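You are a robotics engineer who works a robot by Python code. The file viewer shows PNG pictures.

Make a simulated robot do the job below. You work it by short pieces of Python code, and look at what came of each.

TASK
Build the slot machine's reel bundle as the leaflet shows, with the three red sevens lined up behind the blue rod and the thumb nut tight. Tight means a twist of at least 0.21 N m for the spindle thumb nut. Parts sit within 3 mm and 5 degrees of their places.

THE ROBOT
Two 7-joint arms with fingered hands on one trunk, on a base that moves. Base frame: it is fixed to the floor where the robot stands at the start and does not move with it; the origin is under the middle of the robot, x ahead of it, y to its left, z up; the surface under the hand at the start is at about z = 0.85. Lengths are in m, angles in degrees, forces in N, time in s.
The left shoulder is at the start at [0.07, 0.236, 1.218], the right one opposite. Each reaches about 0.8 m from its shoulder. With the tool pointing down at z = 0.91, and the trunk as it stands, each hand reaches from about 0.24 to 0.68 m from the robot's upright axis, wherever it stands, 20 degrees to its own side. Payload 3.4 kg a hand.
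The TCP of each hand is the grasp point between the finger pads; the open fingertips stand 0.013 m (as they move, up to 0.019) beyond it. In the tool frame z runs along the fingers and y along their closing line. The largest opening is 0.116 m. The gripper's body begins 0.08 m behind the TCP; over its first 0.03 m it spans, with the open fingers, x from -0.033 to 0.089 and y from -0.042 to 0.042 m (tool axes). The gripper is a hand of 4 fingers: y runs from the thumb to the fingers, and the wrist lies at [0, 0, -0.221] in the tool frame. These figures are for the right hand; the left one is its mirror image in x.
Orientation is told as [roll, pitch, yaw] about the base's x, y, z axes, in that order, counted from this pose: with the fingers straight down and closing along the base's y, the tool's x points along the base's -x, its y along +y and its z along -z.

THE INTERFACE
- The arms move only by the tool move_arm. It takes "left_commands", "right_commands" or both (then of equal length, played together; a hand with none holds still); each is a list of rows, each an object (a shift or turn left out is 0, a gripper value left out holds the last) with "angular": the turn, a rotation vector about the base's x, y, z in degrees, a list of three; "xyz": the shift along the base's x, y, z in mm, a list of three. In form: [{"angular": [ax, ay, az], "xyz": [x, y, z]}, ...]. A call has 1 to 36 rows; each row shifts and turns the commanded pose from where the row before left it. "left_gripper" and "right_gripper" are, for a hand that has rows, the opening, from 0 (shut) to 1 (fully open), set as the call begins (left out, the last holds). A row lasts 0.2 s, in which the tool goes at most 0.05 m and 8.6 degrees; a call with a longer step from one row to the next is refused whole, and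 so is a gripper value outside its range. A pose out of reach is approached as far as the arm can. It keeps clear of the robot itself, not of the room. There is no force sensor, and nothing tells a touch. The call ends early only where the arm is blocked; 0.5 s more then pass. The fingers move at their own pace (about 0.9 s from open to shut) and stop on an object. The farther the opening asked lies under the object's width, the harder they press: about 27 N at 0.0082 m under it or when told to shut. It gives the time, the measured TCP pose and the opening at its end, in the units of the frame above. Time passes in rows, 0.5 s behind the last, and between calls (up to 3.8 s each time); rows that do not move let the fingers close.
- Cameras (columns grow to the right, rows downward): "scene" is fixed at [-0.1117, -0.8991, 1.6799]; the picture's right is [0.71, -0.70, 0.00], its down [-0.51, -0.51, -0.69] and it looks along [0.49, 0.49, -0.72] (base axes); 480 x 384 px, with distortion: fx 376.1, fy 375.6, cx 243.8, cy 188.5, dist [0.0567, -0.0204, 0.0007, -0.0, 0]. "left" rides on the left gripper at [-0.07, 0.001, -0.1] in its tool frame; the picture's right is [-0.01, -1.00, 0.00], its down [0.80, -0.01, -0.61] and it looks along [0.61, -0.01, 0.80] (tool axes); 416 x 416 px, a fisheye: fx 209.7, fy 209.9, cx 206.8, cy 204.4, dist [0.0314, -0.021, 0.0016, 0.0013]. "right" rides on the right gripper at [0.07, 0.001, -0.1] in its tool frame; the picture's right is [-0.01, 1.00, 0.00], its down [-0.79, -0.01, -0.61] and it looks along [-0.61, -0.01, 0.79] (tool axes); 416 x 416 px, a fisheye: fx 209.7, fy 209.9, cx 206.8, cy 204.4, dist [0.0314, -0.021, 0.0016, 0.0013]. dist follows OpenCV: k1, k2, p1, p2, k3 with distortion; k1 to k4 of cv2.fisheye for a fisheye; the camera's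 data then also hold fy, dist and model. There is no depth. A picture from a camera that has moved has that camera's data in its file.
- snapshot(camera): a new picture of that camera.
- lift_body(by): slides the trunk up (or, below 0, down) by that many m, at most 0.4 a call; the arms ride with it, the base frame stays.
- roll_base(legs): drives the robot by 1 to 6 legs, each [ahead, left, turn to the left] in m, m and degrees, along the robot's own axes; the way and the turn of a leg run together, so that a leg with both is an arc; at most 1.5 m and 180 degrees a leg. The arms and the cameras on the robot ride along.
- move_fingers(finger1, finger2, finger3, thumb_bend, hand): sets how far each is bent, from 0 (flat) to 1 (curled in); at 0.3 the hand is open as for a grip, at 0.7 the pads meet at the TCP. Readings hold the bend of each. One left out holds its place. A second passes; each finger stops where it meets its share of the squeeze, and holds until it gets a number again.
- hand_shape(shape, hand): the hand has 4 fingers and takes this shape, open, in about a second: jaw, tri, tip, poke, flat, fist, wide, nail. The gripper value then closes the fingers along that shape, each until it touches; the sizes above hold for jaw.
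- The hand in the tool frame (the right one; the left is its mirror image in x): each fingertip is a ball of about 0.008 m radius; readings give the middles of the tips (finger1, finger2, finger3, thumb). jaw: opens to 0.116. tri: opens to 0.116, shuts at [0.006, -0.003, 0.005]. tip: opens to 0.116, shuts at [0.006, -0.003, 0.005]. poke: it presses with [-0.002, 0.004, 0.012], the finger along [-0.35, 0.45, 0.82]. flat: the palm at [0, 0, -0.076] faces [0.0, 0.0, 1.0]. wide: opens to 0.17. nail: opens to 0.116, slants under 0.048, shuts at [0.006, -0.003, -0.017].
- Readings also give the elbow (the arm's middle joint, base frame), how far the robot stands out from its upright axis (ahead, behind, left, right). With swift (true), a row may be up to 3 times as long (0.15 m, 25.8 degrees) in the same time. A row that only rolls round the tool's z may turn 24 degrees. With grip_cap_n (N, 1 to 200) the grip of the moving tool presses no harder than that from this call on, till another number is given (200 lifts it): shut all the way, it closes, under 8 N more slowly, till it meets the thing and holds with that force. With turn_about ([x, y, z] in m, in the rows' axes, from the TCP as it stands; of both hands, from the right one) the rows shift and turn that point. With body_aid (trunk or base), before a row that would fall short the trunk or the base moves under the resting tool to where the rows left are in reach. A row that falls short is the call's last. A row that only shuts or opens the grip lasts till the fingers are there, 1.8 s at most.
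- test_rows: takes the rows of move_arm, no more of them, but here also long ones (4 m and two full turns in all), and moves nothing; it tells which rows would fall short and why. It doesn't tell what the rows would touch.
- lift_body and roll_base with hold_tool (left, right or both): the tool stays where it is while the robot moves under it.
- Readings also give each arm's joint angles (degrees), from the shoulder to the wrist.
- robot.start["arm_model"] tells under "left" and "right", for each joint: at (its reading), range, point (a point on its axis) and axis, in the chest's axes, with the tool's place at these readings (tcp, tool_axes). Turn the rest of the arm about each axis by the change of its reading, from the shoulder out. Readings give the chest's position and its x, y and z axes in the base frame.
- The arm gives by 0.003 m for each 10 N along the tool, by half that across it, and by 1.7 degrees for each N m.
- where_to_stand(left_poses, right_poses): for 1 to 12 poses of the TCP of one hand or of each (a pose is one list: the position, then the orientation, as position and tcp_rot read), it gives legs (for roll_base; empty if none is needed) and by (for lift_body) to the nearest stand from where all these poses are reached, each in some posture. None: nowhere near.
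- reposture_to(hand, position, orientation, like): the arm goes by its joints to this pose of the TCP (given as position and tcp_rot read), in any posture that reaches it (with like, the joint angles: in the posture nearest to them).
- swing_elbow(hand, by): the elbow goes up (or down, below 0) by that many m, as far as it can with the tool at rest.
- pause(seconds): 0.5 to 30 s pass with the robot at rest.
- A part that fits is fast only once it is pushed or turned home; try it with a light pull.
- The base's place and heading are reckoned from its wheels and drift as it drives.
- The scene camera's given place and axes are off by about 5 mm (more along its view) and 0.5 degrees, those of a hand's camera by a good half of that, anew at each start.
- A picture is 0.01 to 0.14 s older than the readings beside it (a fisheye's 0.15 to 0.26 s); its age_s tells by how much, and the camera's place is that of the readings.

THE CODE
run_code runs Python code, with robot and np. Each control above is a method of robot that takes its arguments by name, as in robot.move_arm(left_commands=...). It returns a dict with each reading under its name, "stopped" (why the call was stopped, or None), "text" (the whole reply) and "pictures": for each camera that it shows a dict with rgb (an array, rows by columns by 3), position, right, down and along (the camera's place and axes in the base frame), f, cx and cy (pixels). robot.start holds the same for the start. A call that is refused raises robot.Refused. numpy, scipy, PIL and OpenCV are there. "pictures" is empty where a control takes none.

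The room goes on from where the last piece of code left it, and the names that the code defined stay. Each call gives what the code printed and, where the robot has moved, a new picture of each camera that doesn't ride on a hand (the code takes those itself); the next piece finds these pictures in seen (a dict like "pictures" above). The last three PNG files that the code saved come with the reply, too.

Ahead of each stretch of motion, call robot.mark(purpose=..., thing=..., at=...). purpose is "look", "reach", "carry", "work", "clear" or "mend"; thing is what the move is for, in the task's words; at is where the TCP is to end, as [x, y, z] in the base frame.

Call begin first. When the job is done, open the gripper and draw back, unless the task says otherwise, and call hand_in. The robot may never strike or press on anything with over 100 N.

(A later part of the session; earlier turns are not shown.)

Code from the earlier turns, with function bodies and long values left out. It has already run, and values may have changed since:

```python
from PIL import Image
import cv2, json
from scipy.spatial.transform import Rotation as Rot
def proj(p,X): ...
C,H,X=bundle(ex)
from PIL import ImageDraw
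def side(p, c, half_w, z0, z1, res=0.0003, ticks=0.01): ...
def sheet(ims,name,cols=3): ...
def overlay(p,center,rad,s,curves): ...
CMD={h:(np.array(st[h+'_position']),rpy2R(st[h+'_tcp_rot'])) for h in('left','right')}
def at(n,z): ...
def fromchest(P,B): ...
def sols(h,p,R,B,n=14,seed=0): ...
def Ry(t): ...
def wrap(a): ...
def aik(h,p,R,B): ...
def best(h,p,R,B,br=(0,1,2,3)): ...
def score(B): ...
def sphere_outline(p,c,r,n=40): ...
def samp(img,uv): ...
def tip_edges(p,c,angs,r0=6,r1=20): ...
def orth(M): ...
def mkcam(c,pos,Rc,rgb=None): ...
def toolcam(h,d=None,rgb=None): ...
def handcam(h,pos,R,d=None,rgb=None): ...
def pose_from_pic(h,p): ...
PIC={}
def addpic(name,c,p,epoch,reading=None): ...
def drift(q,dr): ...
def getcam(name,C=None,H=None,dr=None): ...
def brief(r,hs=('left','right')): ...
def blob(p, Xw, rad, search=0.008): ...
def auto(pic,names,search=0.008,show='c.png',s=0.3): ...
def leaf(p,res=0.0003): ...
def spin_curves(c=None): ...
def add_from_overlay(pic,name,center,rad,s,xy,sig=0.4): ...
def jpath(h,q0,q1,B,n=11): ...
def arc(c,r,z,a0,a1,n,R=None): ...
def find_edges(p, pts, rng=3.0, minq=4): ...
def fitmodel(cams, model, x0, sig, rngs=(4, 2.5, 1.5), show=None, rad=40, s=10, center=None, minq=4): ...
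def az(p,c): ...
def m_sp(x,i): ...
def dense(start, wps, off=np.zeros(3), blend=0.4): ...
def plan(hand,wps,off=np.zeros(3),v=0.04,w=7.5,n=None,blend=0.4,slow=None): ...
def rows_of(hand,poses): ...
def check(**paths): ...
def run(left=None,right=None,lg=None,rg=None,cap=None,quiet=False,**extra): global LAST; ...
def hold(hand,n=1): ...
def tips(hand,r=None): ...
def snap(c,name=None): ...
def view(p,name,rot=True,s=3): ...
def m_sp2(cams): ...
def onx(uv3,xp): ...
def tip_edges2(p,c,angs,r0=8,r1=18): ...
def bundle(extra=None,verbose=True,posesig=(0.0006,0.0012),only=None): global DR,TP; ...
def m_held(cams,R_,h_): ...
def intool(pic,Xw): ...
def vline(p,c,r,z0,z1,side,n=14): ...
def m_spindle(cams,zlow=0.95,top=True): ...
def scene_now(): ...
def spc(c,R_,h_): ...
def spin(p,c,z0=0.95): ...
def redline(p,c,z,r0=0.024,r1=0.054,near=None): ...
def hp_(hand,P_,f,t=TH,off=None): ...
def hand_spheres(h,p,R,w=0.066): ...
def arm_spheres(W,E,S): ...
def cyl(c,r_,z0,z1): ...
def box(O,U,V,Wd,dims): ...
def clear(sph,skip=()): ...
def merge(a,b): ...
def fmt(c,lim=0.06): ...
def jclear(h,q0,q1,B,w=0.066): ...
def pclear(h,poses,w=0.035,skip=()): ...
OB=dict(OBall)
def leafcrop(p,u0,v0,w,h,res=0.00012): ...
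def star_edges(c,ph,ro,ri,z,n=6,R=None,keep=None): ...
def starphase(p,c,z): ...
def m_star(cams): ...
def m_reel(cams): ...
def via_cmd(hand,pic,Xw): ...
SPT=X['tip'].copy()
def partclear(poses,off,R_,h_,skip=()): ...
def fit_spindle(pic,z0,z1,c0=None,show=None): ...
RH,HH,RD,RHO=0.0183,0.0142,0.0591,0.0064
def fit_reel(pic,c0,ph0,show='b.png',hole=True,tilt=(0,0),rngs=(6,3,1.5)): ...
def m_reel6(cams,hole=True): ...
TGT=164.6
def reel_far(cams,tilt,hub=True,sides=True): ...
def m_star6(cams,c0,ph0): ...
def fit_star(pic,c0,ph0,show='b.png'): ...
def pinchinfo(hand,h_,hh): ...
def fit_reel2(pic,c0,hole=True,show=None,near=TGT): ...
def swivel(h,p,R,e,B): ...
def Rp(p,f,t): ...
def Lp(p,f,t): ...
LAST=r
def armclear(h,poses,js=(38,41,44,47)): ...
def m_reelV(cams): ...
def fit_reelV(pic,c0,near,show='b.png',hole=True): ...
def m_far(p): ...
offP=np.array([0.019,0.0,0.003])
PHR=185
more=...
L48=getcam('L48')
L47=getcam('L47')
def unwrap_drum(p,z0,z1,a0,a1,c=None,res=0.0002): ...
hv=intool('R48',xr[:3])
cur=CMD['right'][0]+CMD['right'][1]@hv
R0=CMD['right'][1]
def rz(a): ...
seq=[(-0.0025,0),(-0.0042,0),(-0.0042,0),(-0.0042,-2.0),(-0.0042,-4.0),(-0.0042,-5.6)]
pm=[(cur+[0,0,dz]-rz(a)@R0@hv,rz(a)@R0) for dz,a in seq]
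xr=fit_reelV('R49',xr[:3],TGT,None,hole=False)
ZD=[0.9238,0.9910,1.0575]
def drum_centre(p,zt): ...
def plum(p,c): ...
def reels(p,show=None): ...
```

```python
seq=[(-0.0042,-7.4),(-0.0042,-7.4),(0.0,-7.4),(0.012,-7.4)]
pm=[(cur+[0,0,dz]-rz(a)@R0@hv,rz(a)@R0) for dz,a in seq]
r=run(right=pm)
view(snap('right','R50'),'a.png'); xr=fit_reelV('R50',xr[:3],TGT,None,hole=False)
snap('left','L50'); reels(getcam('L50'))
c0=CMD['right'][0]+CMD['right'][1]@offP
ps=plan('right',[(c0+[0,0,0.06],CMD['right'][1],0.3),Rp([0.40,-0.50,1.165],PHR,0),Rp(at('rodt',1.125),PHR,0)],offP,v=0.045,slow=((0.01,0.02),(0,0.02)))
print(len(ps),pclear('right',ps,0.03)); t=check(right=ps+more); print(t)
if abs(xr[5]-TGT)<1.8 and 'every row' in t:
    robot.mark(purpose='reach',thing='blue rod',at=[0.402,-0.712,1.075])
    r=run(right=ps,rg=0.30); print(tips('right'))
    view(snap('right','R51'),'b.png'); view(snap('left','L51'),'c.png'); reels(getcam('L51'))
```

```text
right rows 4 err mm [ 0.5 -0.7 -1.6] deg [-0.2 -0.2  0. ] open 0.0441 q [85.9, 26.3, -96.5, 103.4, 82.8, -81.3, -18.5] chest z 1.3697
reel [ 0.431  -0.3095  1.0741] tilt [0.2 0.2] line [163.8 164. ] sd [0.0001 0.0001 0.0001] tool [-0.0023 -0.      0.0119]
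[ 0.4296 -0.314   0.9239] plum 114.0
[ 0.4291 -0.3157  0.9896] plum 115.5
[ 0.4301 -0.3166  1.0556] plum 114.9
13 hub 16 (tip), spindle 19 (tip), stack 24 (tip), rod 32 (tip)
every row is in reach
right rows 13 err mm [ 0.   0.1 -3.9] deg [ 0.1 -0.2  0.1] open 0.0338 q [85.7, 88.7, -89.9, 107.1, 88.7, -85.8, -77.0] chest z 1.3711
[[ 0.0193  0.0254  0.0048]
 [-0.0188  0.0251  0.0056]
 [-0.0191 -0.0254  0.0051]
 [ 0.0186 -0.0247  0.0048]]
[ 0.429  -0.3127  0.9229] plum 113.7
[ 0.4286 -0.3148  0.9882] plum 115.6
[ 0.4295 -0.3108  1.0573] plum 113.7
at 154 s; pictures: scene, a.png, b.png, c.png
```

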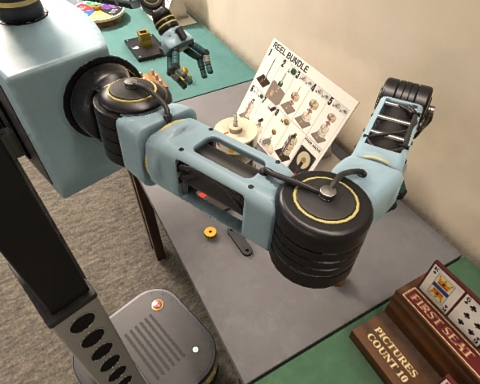

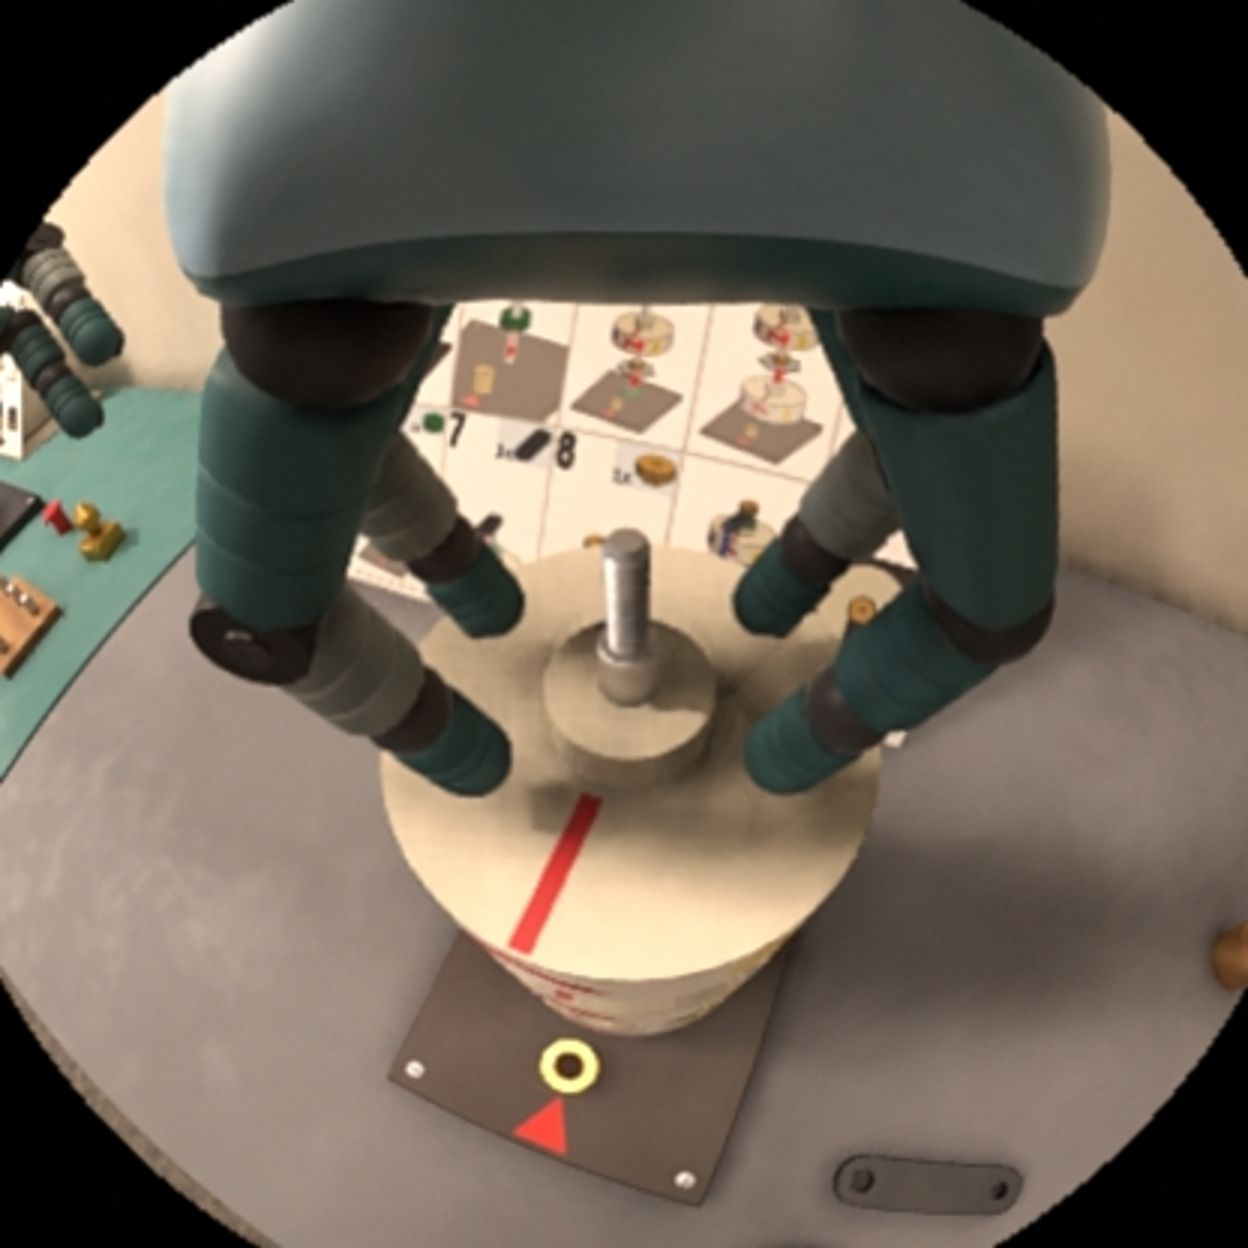

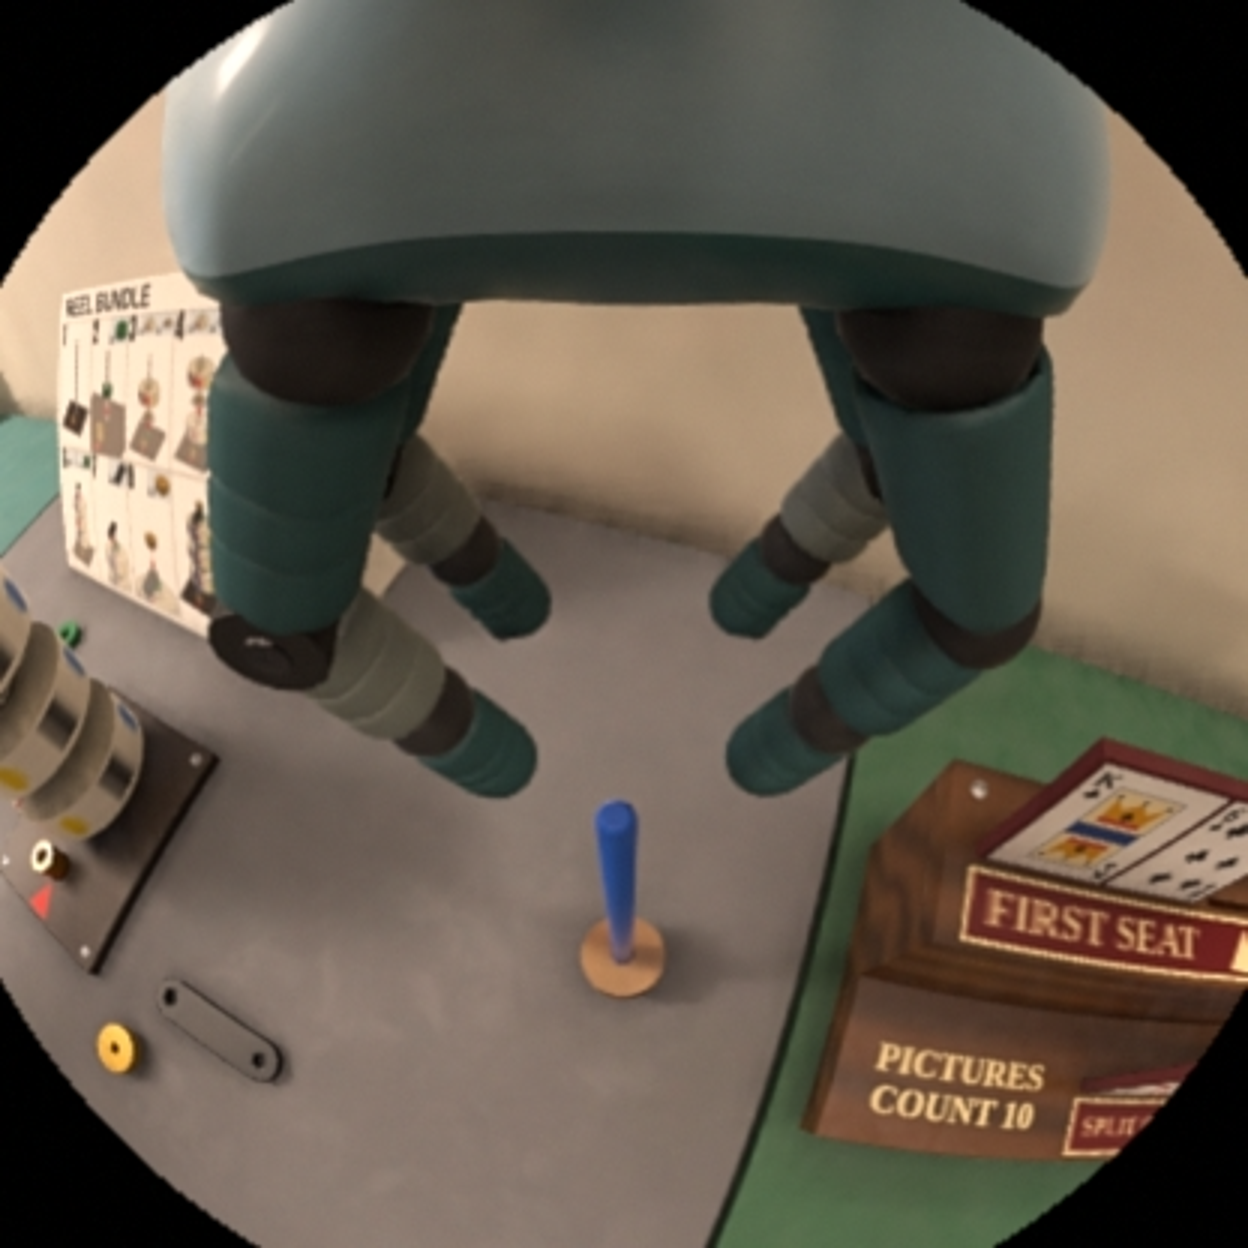

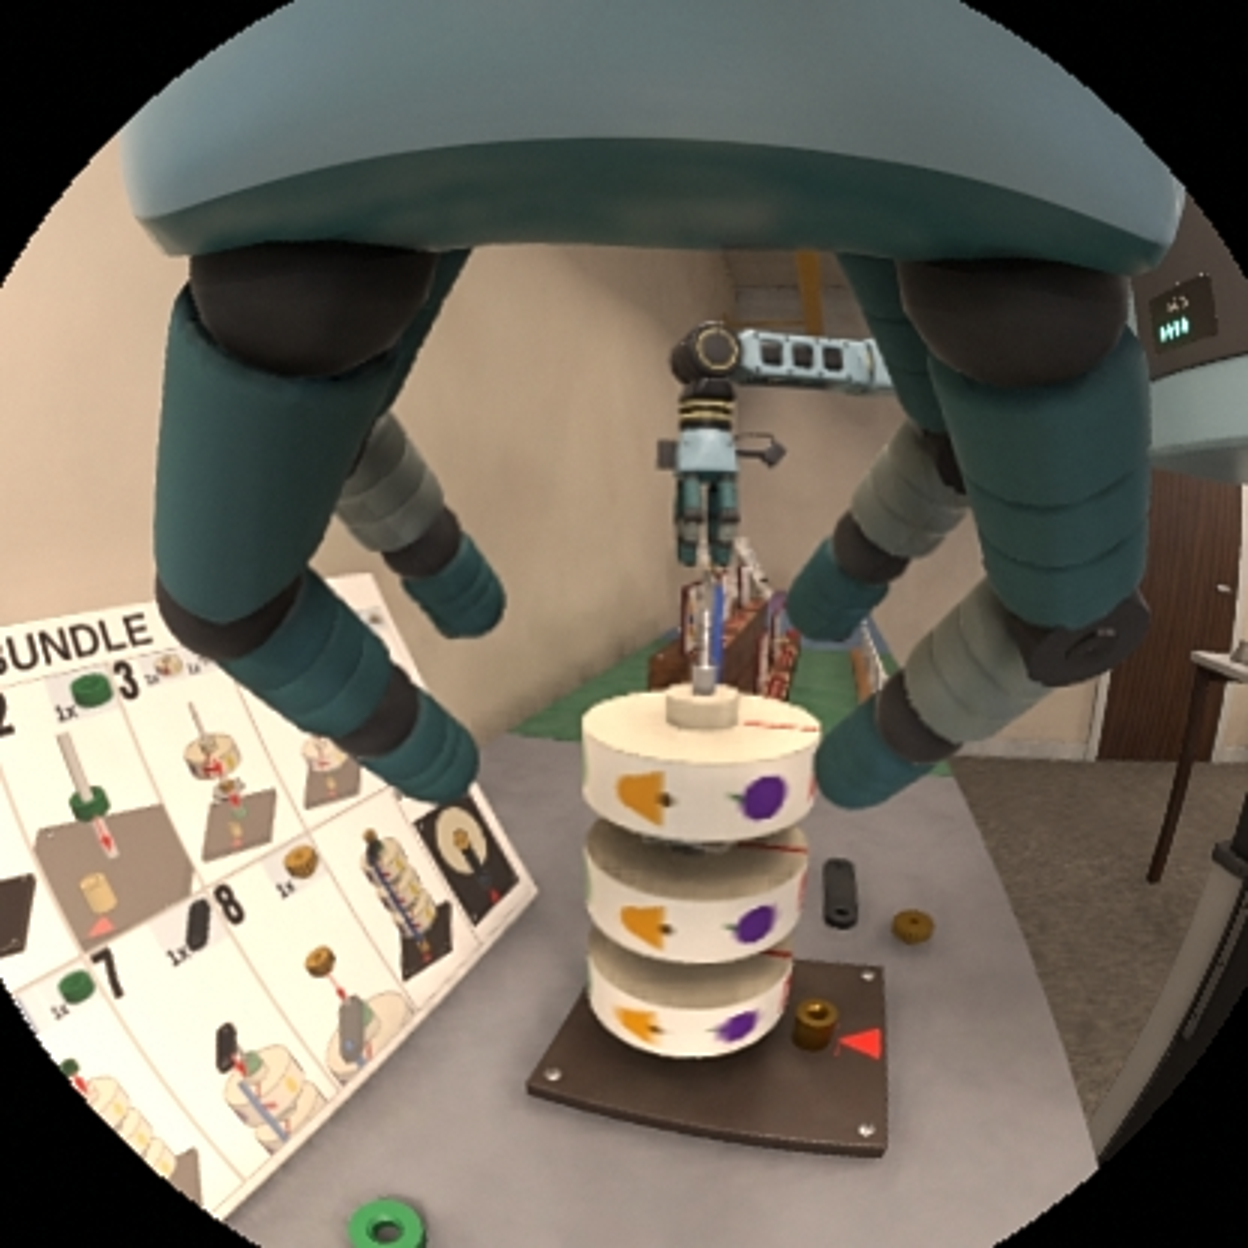

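```python
R51=getcam('R51')
def rodlines(p,A,B,rad,s0,s1,n=30):
    A=np.array(A);B=np.array(B); d=(B-A)/np.linalg.norm(B-A); out=[]
    v=p['position']-A; v=v-(v@d)*d; dist=np.linalg.norm(v); v/=dist; w=np.cross(d,v); cb=rad/dist; sb=np.sqrt(1-cb*cb)
    s=np.linspace(s0,s1,n)[:,None]
    return [A+s*d+rad*(cb*v+sg*sb*w) for sg in(1,-1)]
def m_rod0(p):
    def f(x,i):
        A=np.array([x[0],x[1],x[2]]); B=np.array([x[3],x[4],0.877]); a=az(p,A)
        return rodlines(p,A,B,x[5],0.003,0.10,24)+rodlines(p,A,B,x[5],0.11,0.2,10)+[arc(A,x[5]-0.0006,0,a+110,a+250,14),arc(B,0.023,0,a-120,a+120,30),arc(B,x[5],0,a-60,a+60,8)]
    return f
x,sd,ims=fitmodel([R51],m_rod0(R51),list(X['rodt'])+list(X['rodb'][:2])+[0.005],[.003,.003,.002,.003,.003,.0003],rngs=(4,2.5,1.5),rad=45,s=11,show='a.png',minq=3); print(x,sd)
print('tool',intool('R51',x[:3]),'cmd',via_cmd('right','R51',x[:3]),PIC['R51']['pos'],CMD['right'][0],LAST['right_position'])
xrod=x
```

```text
[ 0.3839 -0.7112  1.0838  0.3831 -0.712   0.0049] [0.0009 0.0001 0.0022 0.0002 0.0001 0.0001]
tool [0.0176 0.0028 0.0395] cmd [ 0.3839 -0.7106  1.0885] [ 0.4017 -0.7125  1.1234] [ 0.4017 -0.7119  1.128 ] [0.4017, -0.7118, 1.1241]
at 154 s; pictures: a.png
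```

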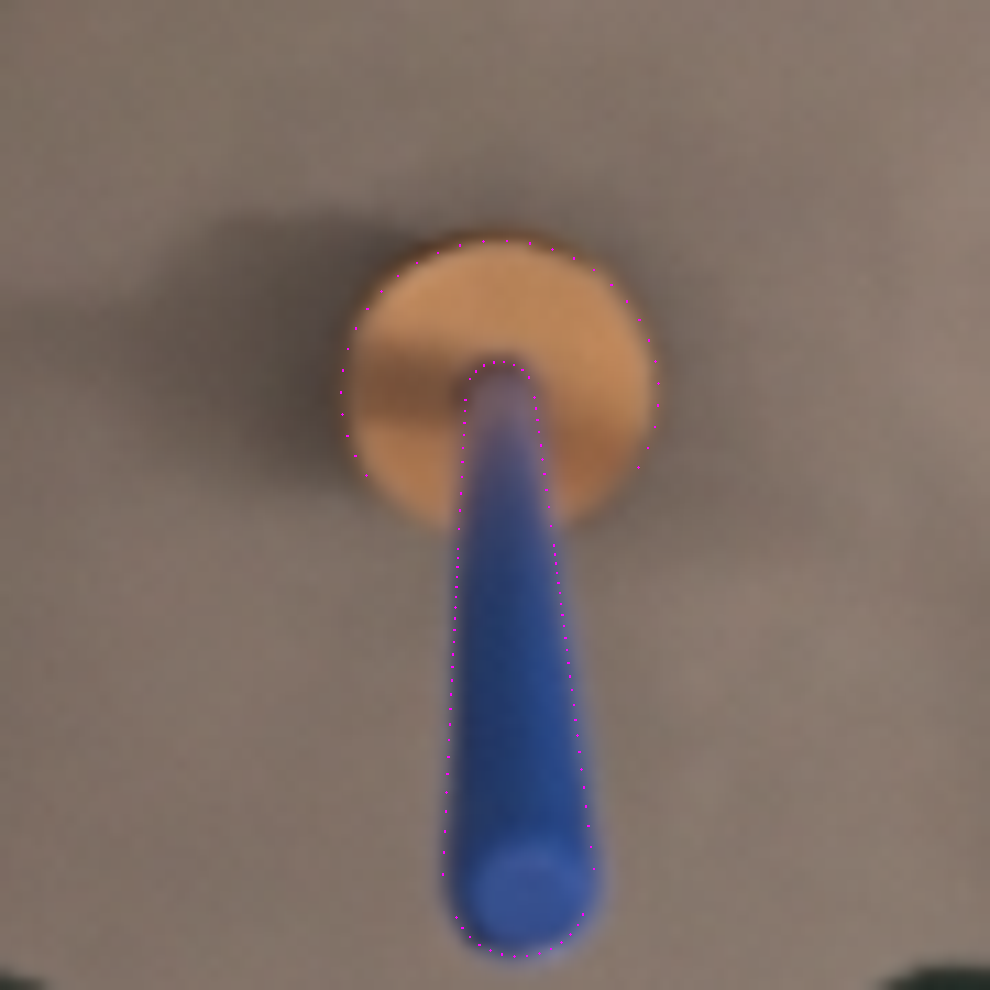

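```python
RP=CMD['right'][1]
ps=plan('right',[([0.3836,-0.7110,1.069],RP)],offP,v=0.018,slow=((0,0.018),(0.005,0.009)))
r=run(right=ps); print(tips('right'))
view(snap('right','R52'),'b.png'); R52=getcam('R52')
def m_rod1(p):
    def f(x,i):
        A=np.array([x[0],x[1],x[2]]); B=np.array([x[3],x[4],0.877]); a=az(p,A)
        return rodlines(p,A,B,x[5],0.003,0.08,24)+rodlines(p,A,B,x[5],0.09,0.2,10)+[arc(A,x[5]-0.0006,0,a+110,a+250,14),arc(B,0.0225,0,a-120,a+120,30),arc(B,x[5],0,a-60,a+60,8)]
    return f
x,sd,ims=fitmodel([R52],m_rod1(R52),xrod,[.003,.003,.002,.003,.003,.0001],rngs=(5,3,1.5),rad=70,s=7,show='a.png',minq=3); print(x,sd)
print('tool',intool('R52',x[:3]),'cmd',via_cmd('right','R52',x[:3]),PIC['R52']['pos'],CMD['right'][0],LAST['right_position'])
```

```text
right rows 5 err mm [ 0.7  1.1 -1.8] deg [ 0.2 -0.1  0.1] open 0.0338 q [79.9, 86.6, -93.2, 105.5, 85.9, -77.1, -76.0] chest z 1.3712
[[ 0.0193  0.0254  0.0048]
 [-0.0188  0.0251  0.0056]
 [-0.0191 -0.0254  0.0051]
 [ 0.0186 -0.0247  0.0048]]
[ 0.3848 -0.7121  1.0837  0.3838 -0.7128  0.005 ] [0.0009 0.0001 0.0014 0.0002 0.0001 0.0001]
tool [ 0.0183 -0.002  -0.0127] cmd [ 0.3844 -0.713   1.0847] [ 0.4029 -0.7084  1.071 ] [ 0.4025 -0.7093  1.072 ] [0.4032, -0.7082, 1.0702]
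at 155 s; pictures: scene, b.png, a.png
```

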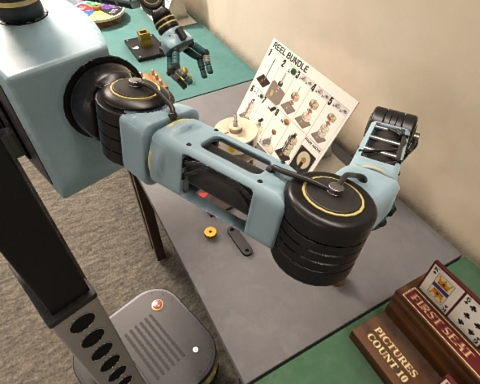

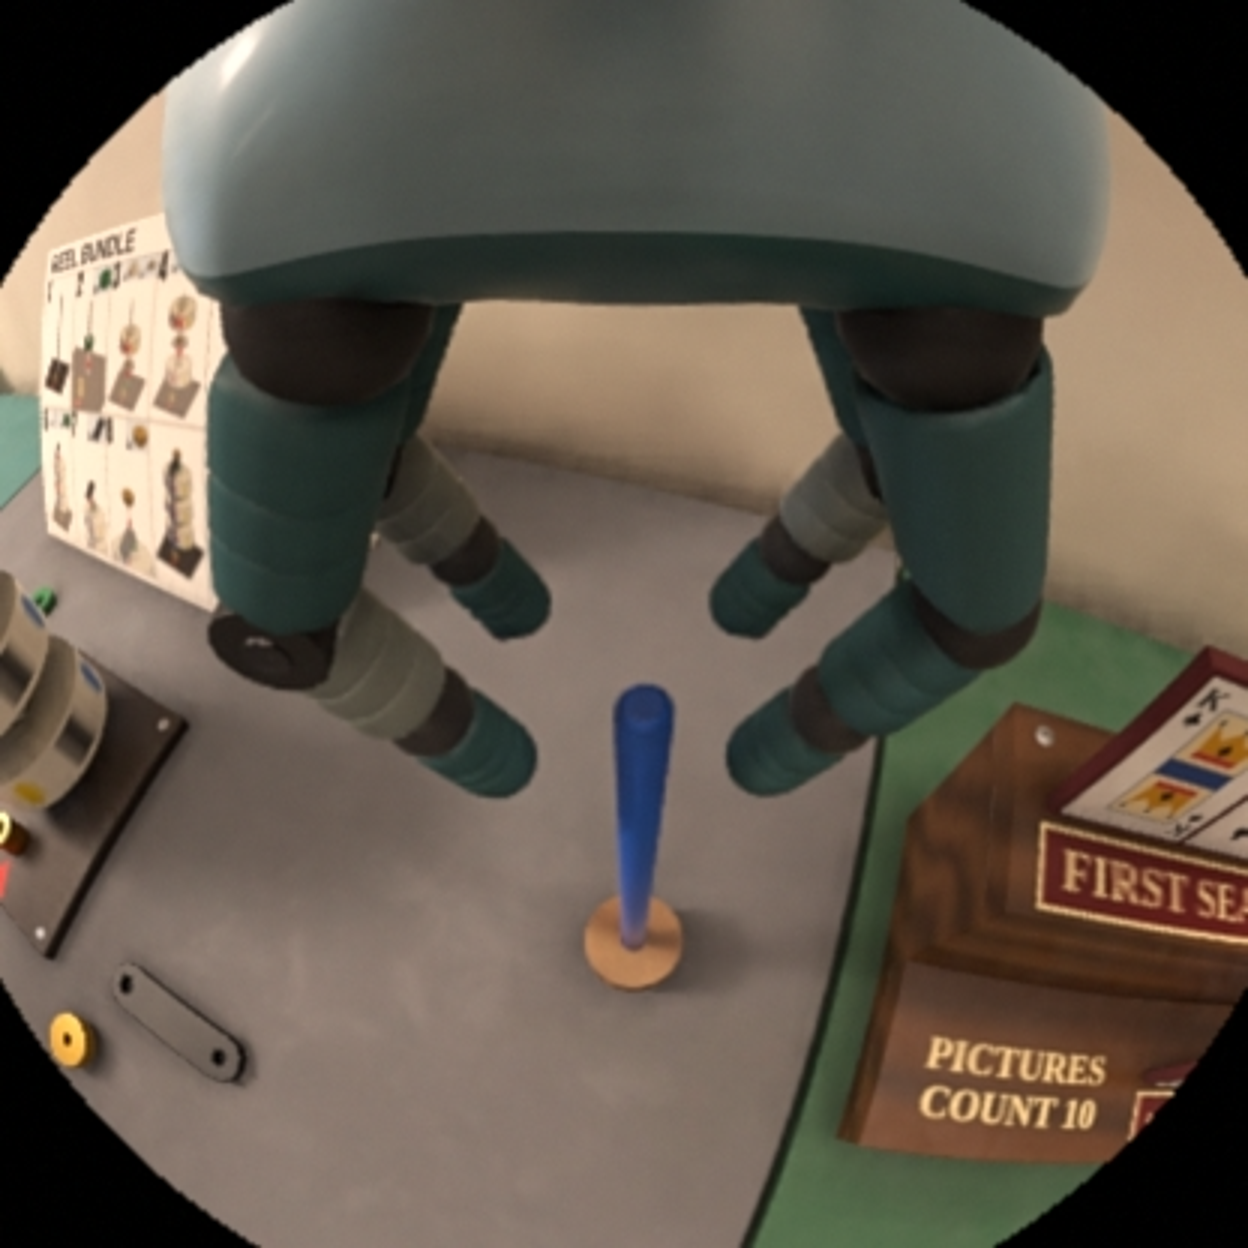

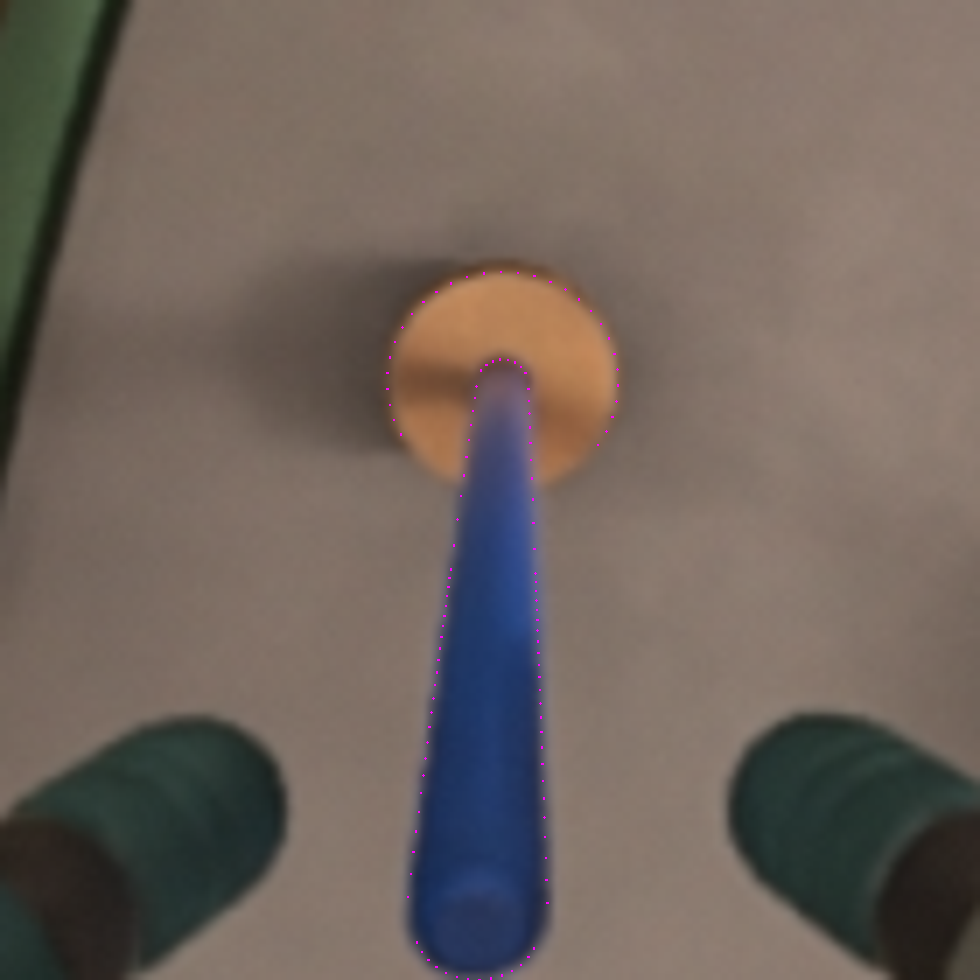

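```python
p_,R_c=CMD['right']
r=run(right=[(p_+R_c@[-0.0003,-0.0021,0.0],R_c)]*5,rg=0.0,cap=16); print(tips('right'))
view(snap('right','R53'),'b.png'); R53=getcam('R53')
def m_rod2(p,zb=0.877):
    def f(x,i):
        A=np.array([x[0],x[1],x[2]]); B=np.array([x[3],x[4],zb]); a=az(p,A)
        return rodlines(p,A,B,0.005,0.002,0.008,5)+rodlines(p,A,B,0.005,0.045,0.2,24)+[arc(A,0.0044,0,a+110,a+250,14),arc(B,0.0225,0,a-120,a+120,30),arc(B,0.005,0,a-60,a+60,8)]
    return f
x,sd,ims=fitmodel([R53],m_rod2(R53),x[:5],[.003,.003,.001,.003,.003],rngs=(5,3,1.5),rad=70,s=7,show='a.png',minq=3); print(x,sd); print(intool('R53',x[:3]))
```

```text
right rows 5 err mm [-0.2 -0.5 -0.6] deg [ 0.2 -0.1  0.1] open 0.0026 q [79.9, 86.6, -93.1, 104.9, 86.0, -77.2, -76.6] chest z 1.3711
[[ 0.0185  0.0109  0.006 ]
 [-0.0196  0.0069  0.0048]
 [-0.0184 -0.008   0.0051]
 [ 0.0201 -0.0119  0.0048]]
[ 0.3835 -0.7139  1.0854  0.3828 -0.7136] [0.0007 0.0001 0.0011 0.0002 0.0001]
[ 0.0195 -0.0003 -0.0141]
at 157 s; pictures: scene, b.png, a.png
```

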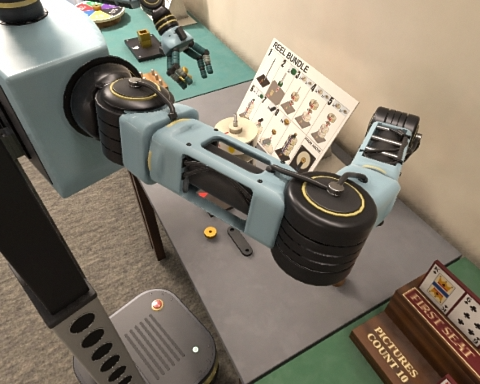

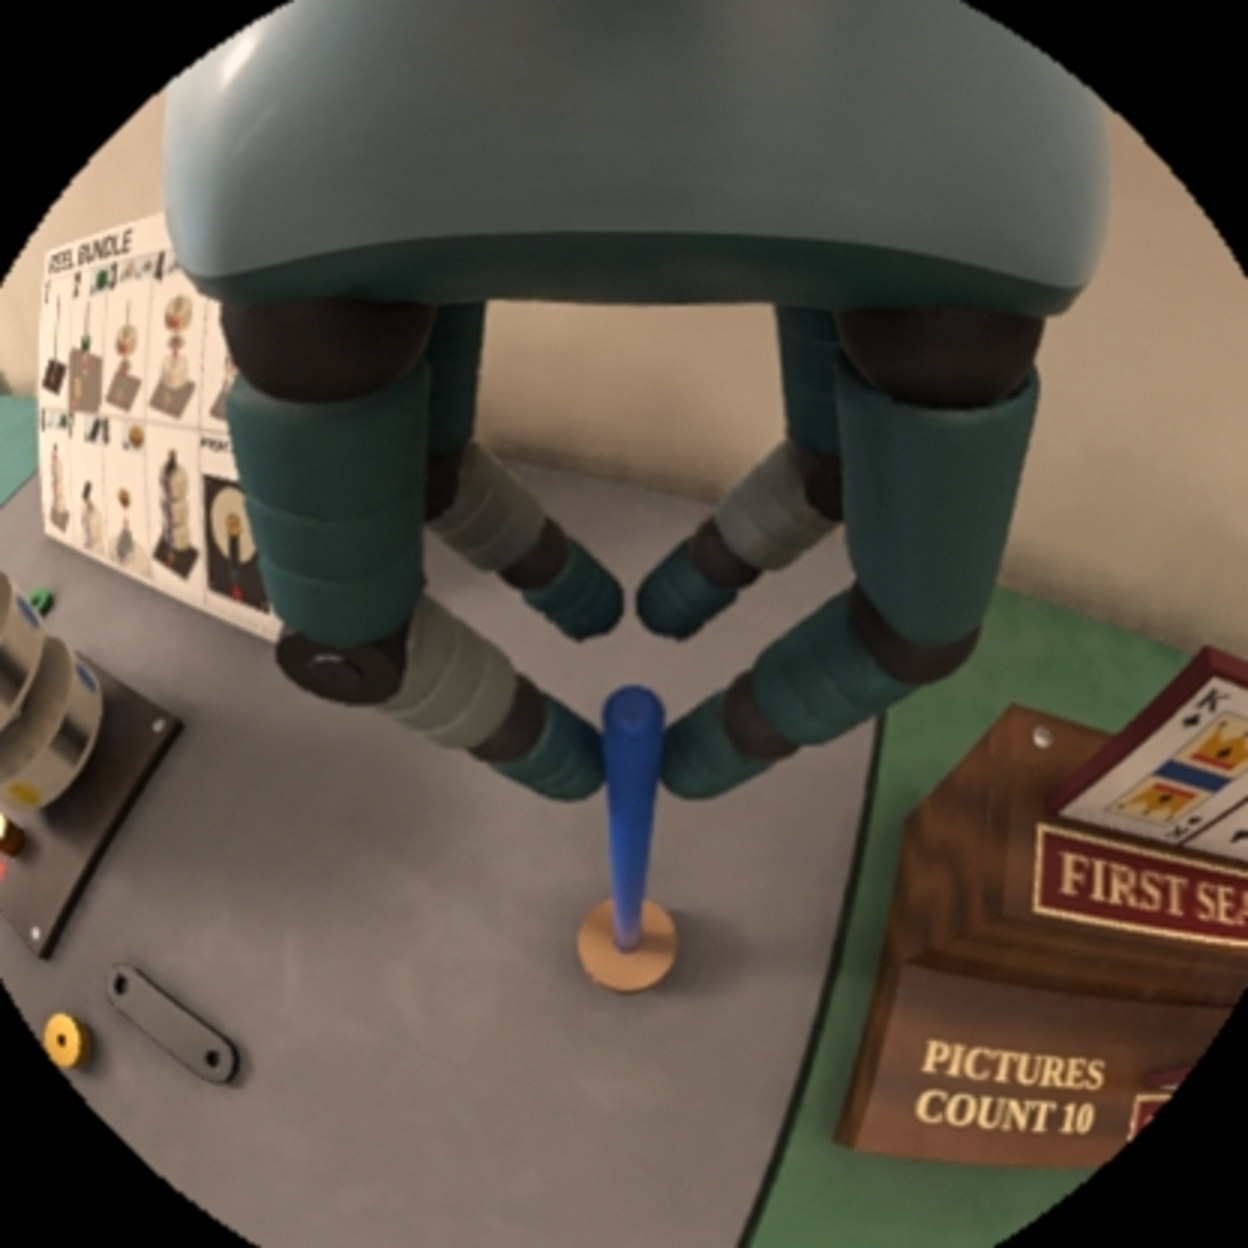

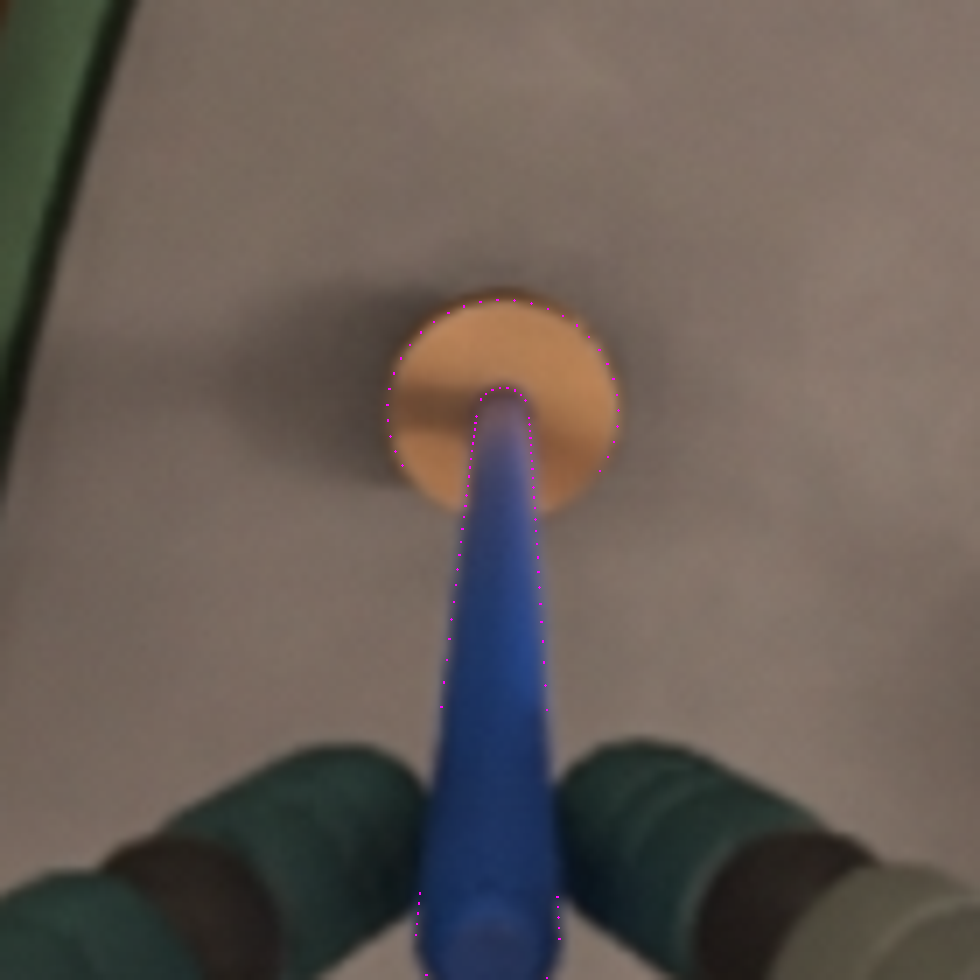

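```python
heldP=intool('R53',x[:3]); c0=CMD['right'][0]+CMD['right'][1]@heldP; RP=CMD['right'][1]
ps=plan('right',[(c0+[0,0,0.048],RP)],heldP,v=0.012,slow=((0.006,0.006),(0.0,0.012)))
robot.mark(purpose='carry',thing='blue rod',at=[0.373,-0.288,1.083])
r=run(right=ps); print(tips('right'))
view(snap('right','R54'),'b.png'); R54=getcam('R54')
overlay(R54,[0.383,-0.7135,0.92],50,10,[arc([0.383,-0.7135,0.877],0.0225,0,0,360,40)]).save('a.png')
```

```text
right rows 6 err mm [-0.  -0.4 -1.4] deg [-0.1  0.1  0.2] open 0.0024 q [83.2, 88.2, -88.3, 106.9, 88.2, -85.2, -76.6] chest z 1.3711
[[ 0.0197  0.0096  0.005 ]
 [-0.0196  0.0054  0.003 ]
 [-0.0192 -0.0049  0.0029]
 [ 0.019  -0.01    0.0044]]
at 159 s; pictures: scene, b.png, a.png
```

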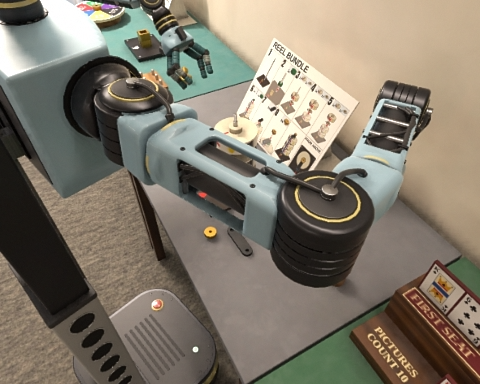

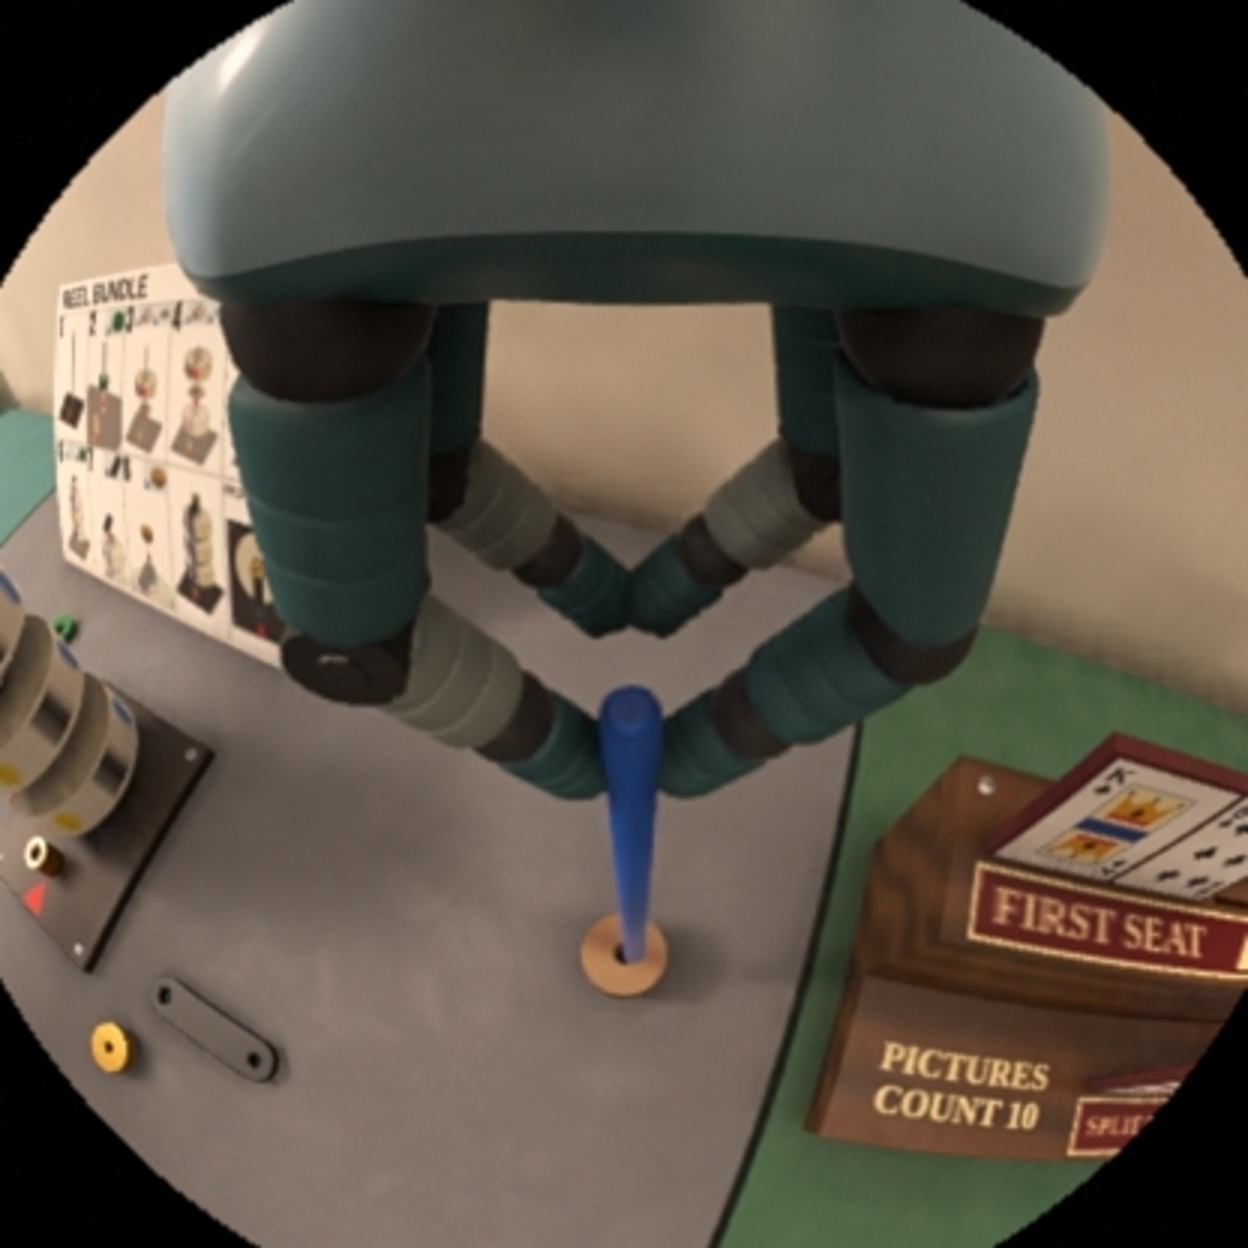

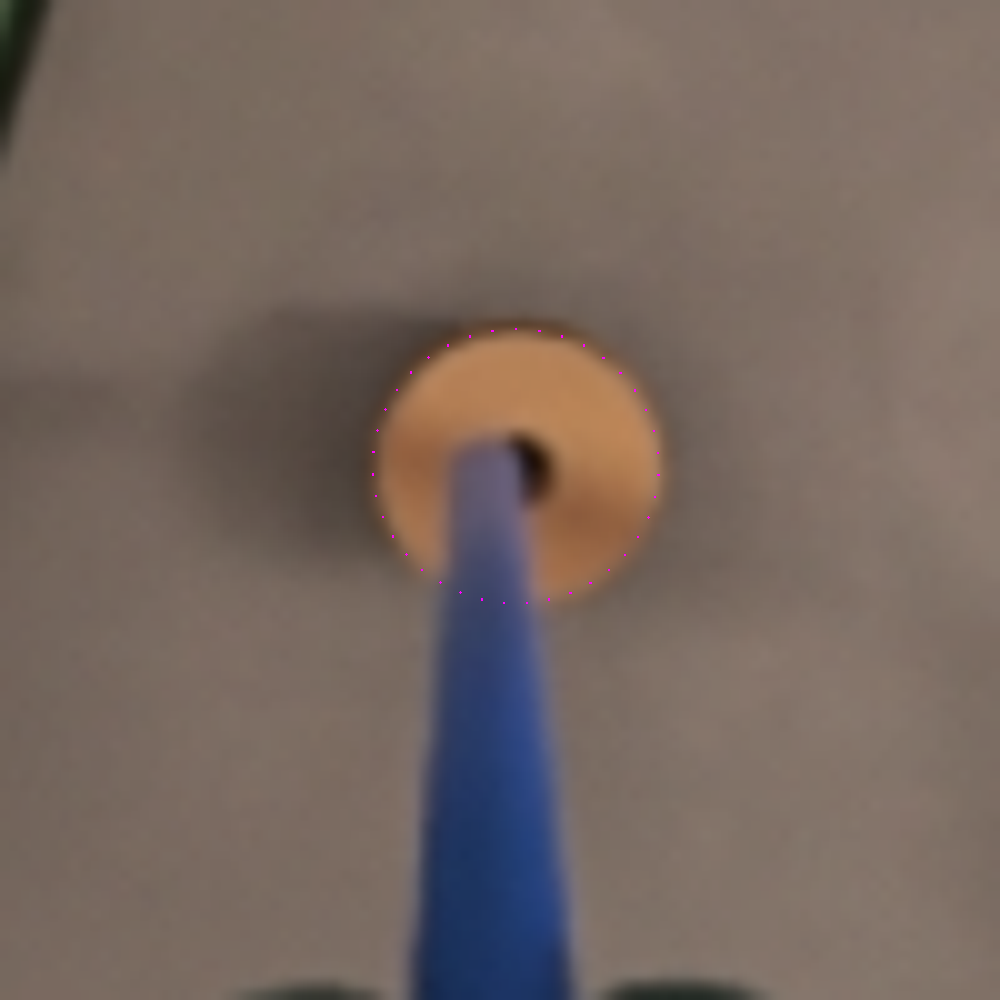

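```python
LROD=0.2355
def m_rod3(p,L=None):
    def f(x,i):
        A=np.array(x[:3]); d=np.array([x[3],x[4],-1.0]); d/=np.linalg.norm(d); B=A+(LROD if L is None else L)*d; a=az(p,A); b=az(p,B)
        return rodlines(p,A,B,0.005,0.002,0.008,5)+rodlines(p,A,B,0.005,0.045,0.225,30)+[arc(A,0.0044,0,a+110,a+250,14),arc(B+[0,0,0.001],0.005,0,b-70,b+70,12)]
    return f
def fit_rod(pic,A0,d0,show='a.png',sigz=0.001):
    p=getcam(pic); x,sd,ims=fitmodel([p],m_rod3(p),list(A0)+list(d0),[.002,.002,sigz,.03,.03],rngs=(4,2.5,1.5),rad=64,s=8,show=show,minq=3)
    d=np.array([x[3],x[4],-1.0]); d/=np.linalg.norm(d); B=x[:3]+LROD*d
    print('top',x[:3],'end',B,'lean deg',np.round(np.degrees(x[3:5]),2),'tool top',intool(pic,x[:3]),'tool end',intool(pic,B)); return x,B
xq,Bq=fit_rod('R54',CMD['right'][0]+CMD['right'][1]@heldP,[0,-0.022])
OB.pop('rod',None)
```

```text
top [ 0.3827 -0.7133  1.1345] end [ 0.3803 -0.718   0.8991] lean deg [-0.59 -1.14] tool top [ 0.0203  0.0002 -0.0153] tool end [ 0.0226 -0.0038  0.2202]
at 159 s; pictures: a.png
```

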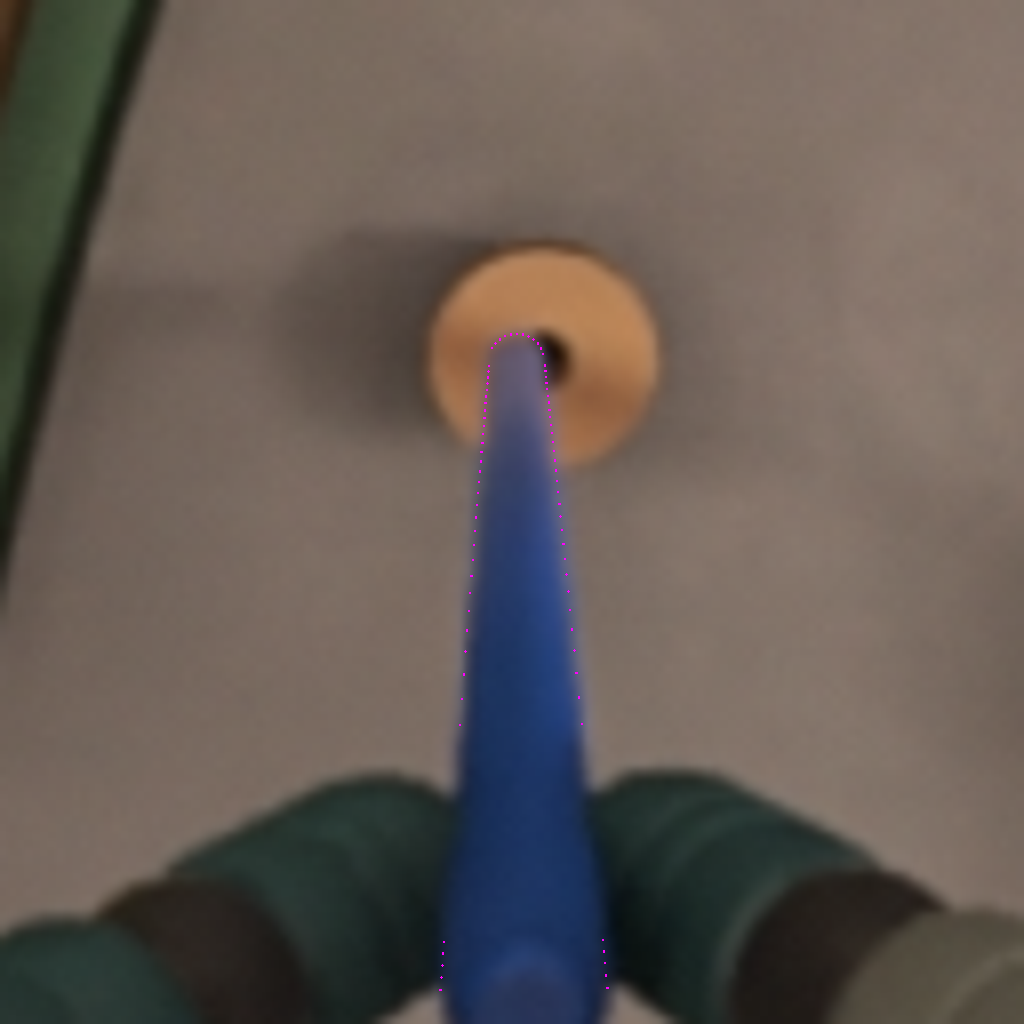

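```python
topT=intool('R54',xq[:3]); endT=intool('R54',Bq)
def upright(R,ax):
    d=R@ax; d=d/np.linalg.norm(d); v=np.cross(d,[0,0,-1.0]); return Rot.from_rotvec(v/np.linalg.norm(v)*np.arcsin(np.linalg.norm(v))).as_matrix()@R
RS=upright(CMD['right'][1],endT-topT)
SK=np.array([0.3543,-0.2895])
ps=plan('right',[([0.365,-0.60,0.912],RS),([0.33,-0.40,0.912],RS),([0.33,-0.30,0.905],RS),([SK[0],SK[1],0.898],RS)],endT,v=0.036,slow=((0.0,0.012),(0.0,0.010)))
print(pclear('right',ps,0.012),'rod to drum',min(np.linalg.norm((p+R@endT)[:2]-SPT[:2]) for p,R in ps)-RD-0.005)
down=[([SK[0],SK[1],z]-RS@endT,RS) for z in(0.88,0.855)]
t=check(right=ps+down); print(len(ps),t)
if 'every row' in t:
    r=run(right=ps); print(tips('right'))
    view(snap('right','R55'),'b.png'); snap('left','L55')
    d=CMD['right'][1]@(endT-topT); xq,Bq=fit_rod('R55',CMD['right'][0]+CMD['right'][1]@topT,[0,0])
    side(getcam('L55'),X['sock'],0.05,0.85,0.96,0.00012).save('c.png')
```

```text
spindle 23 (tip), hub 37 (tip), stack 47 (tip) rod to drum 0.013989746312615185
15 every row is in reach
right rows 15 err mm [-0.1 -0.3  1. ] deg [-0.1  0.3  0.1] open 0.0024 q [83.0, 24.5, -89.3, 111.9, 83.0, -89.3, -7.9] chest z 1.3732
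[[ 0.0197  0.0096  0.005 ]
 [-0.0196  0.0054  0.003 ]
 [-0.0192 -0.0049  0.0029]
 [ 0.019  -0.01    0.0044]]
top [ 0.3541 -0.2889  1.1328] end [ 0.3519 -0.294   0.8974] lean deg [-0.53 -1.24] tool top [ 0.0204  0.0009 -0.0147] tool end [ 0.0239 -0.0079  0.2206]
at 163 s; pictures: scene, b.png, a.png, c.png
```

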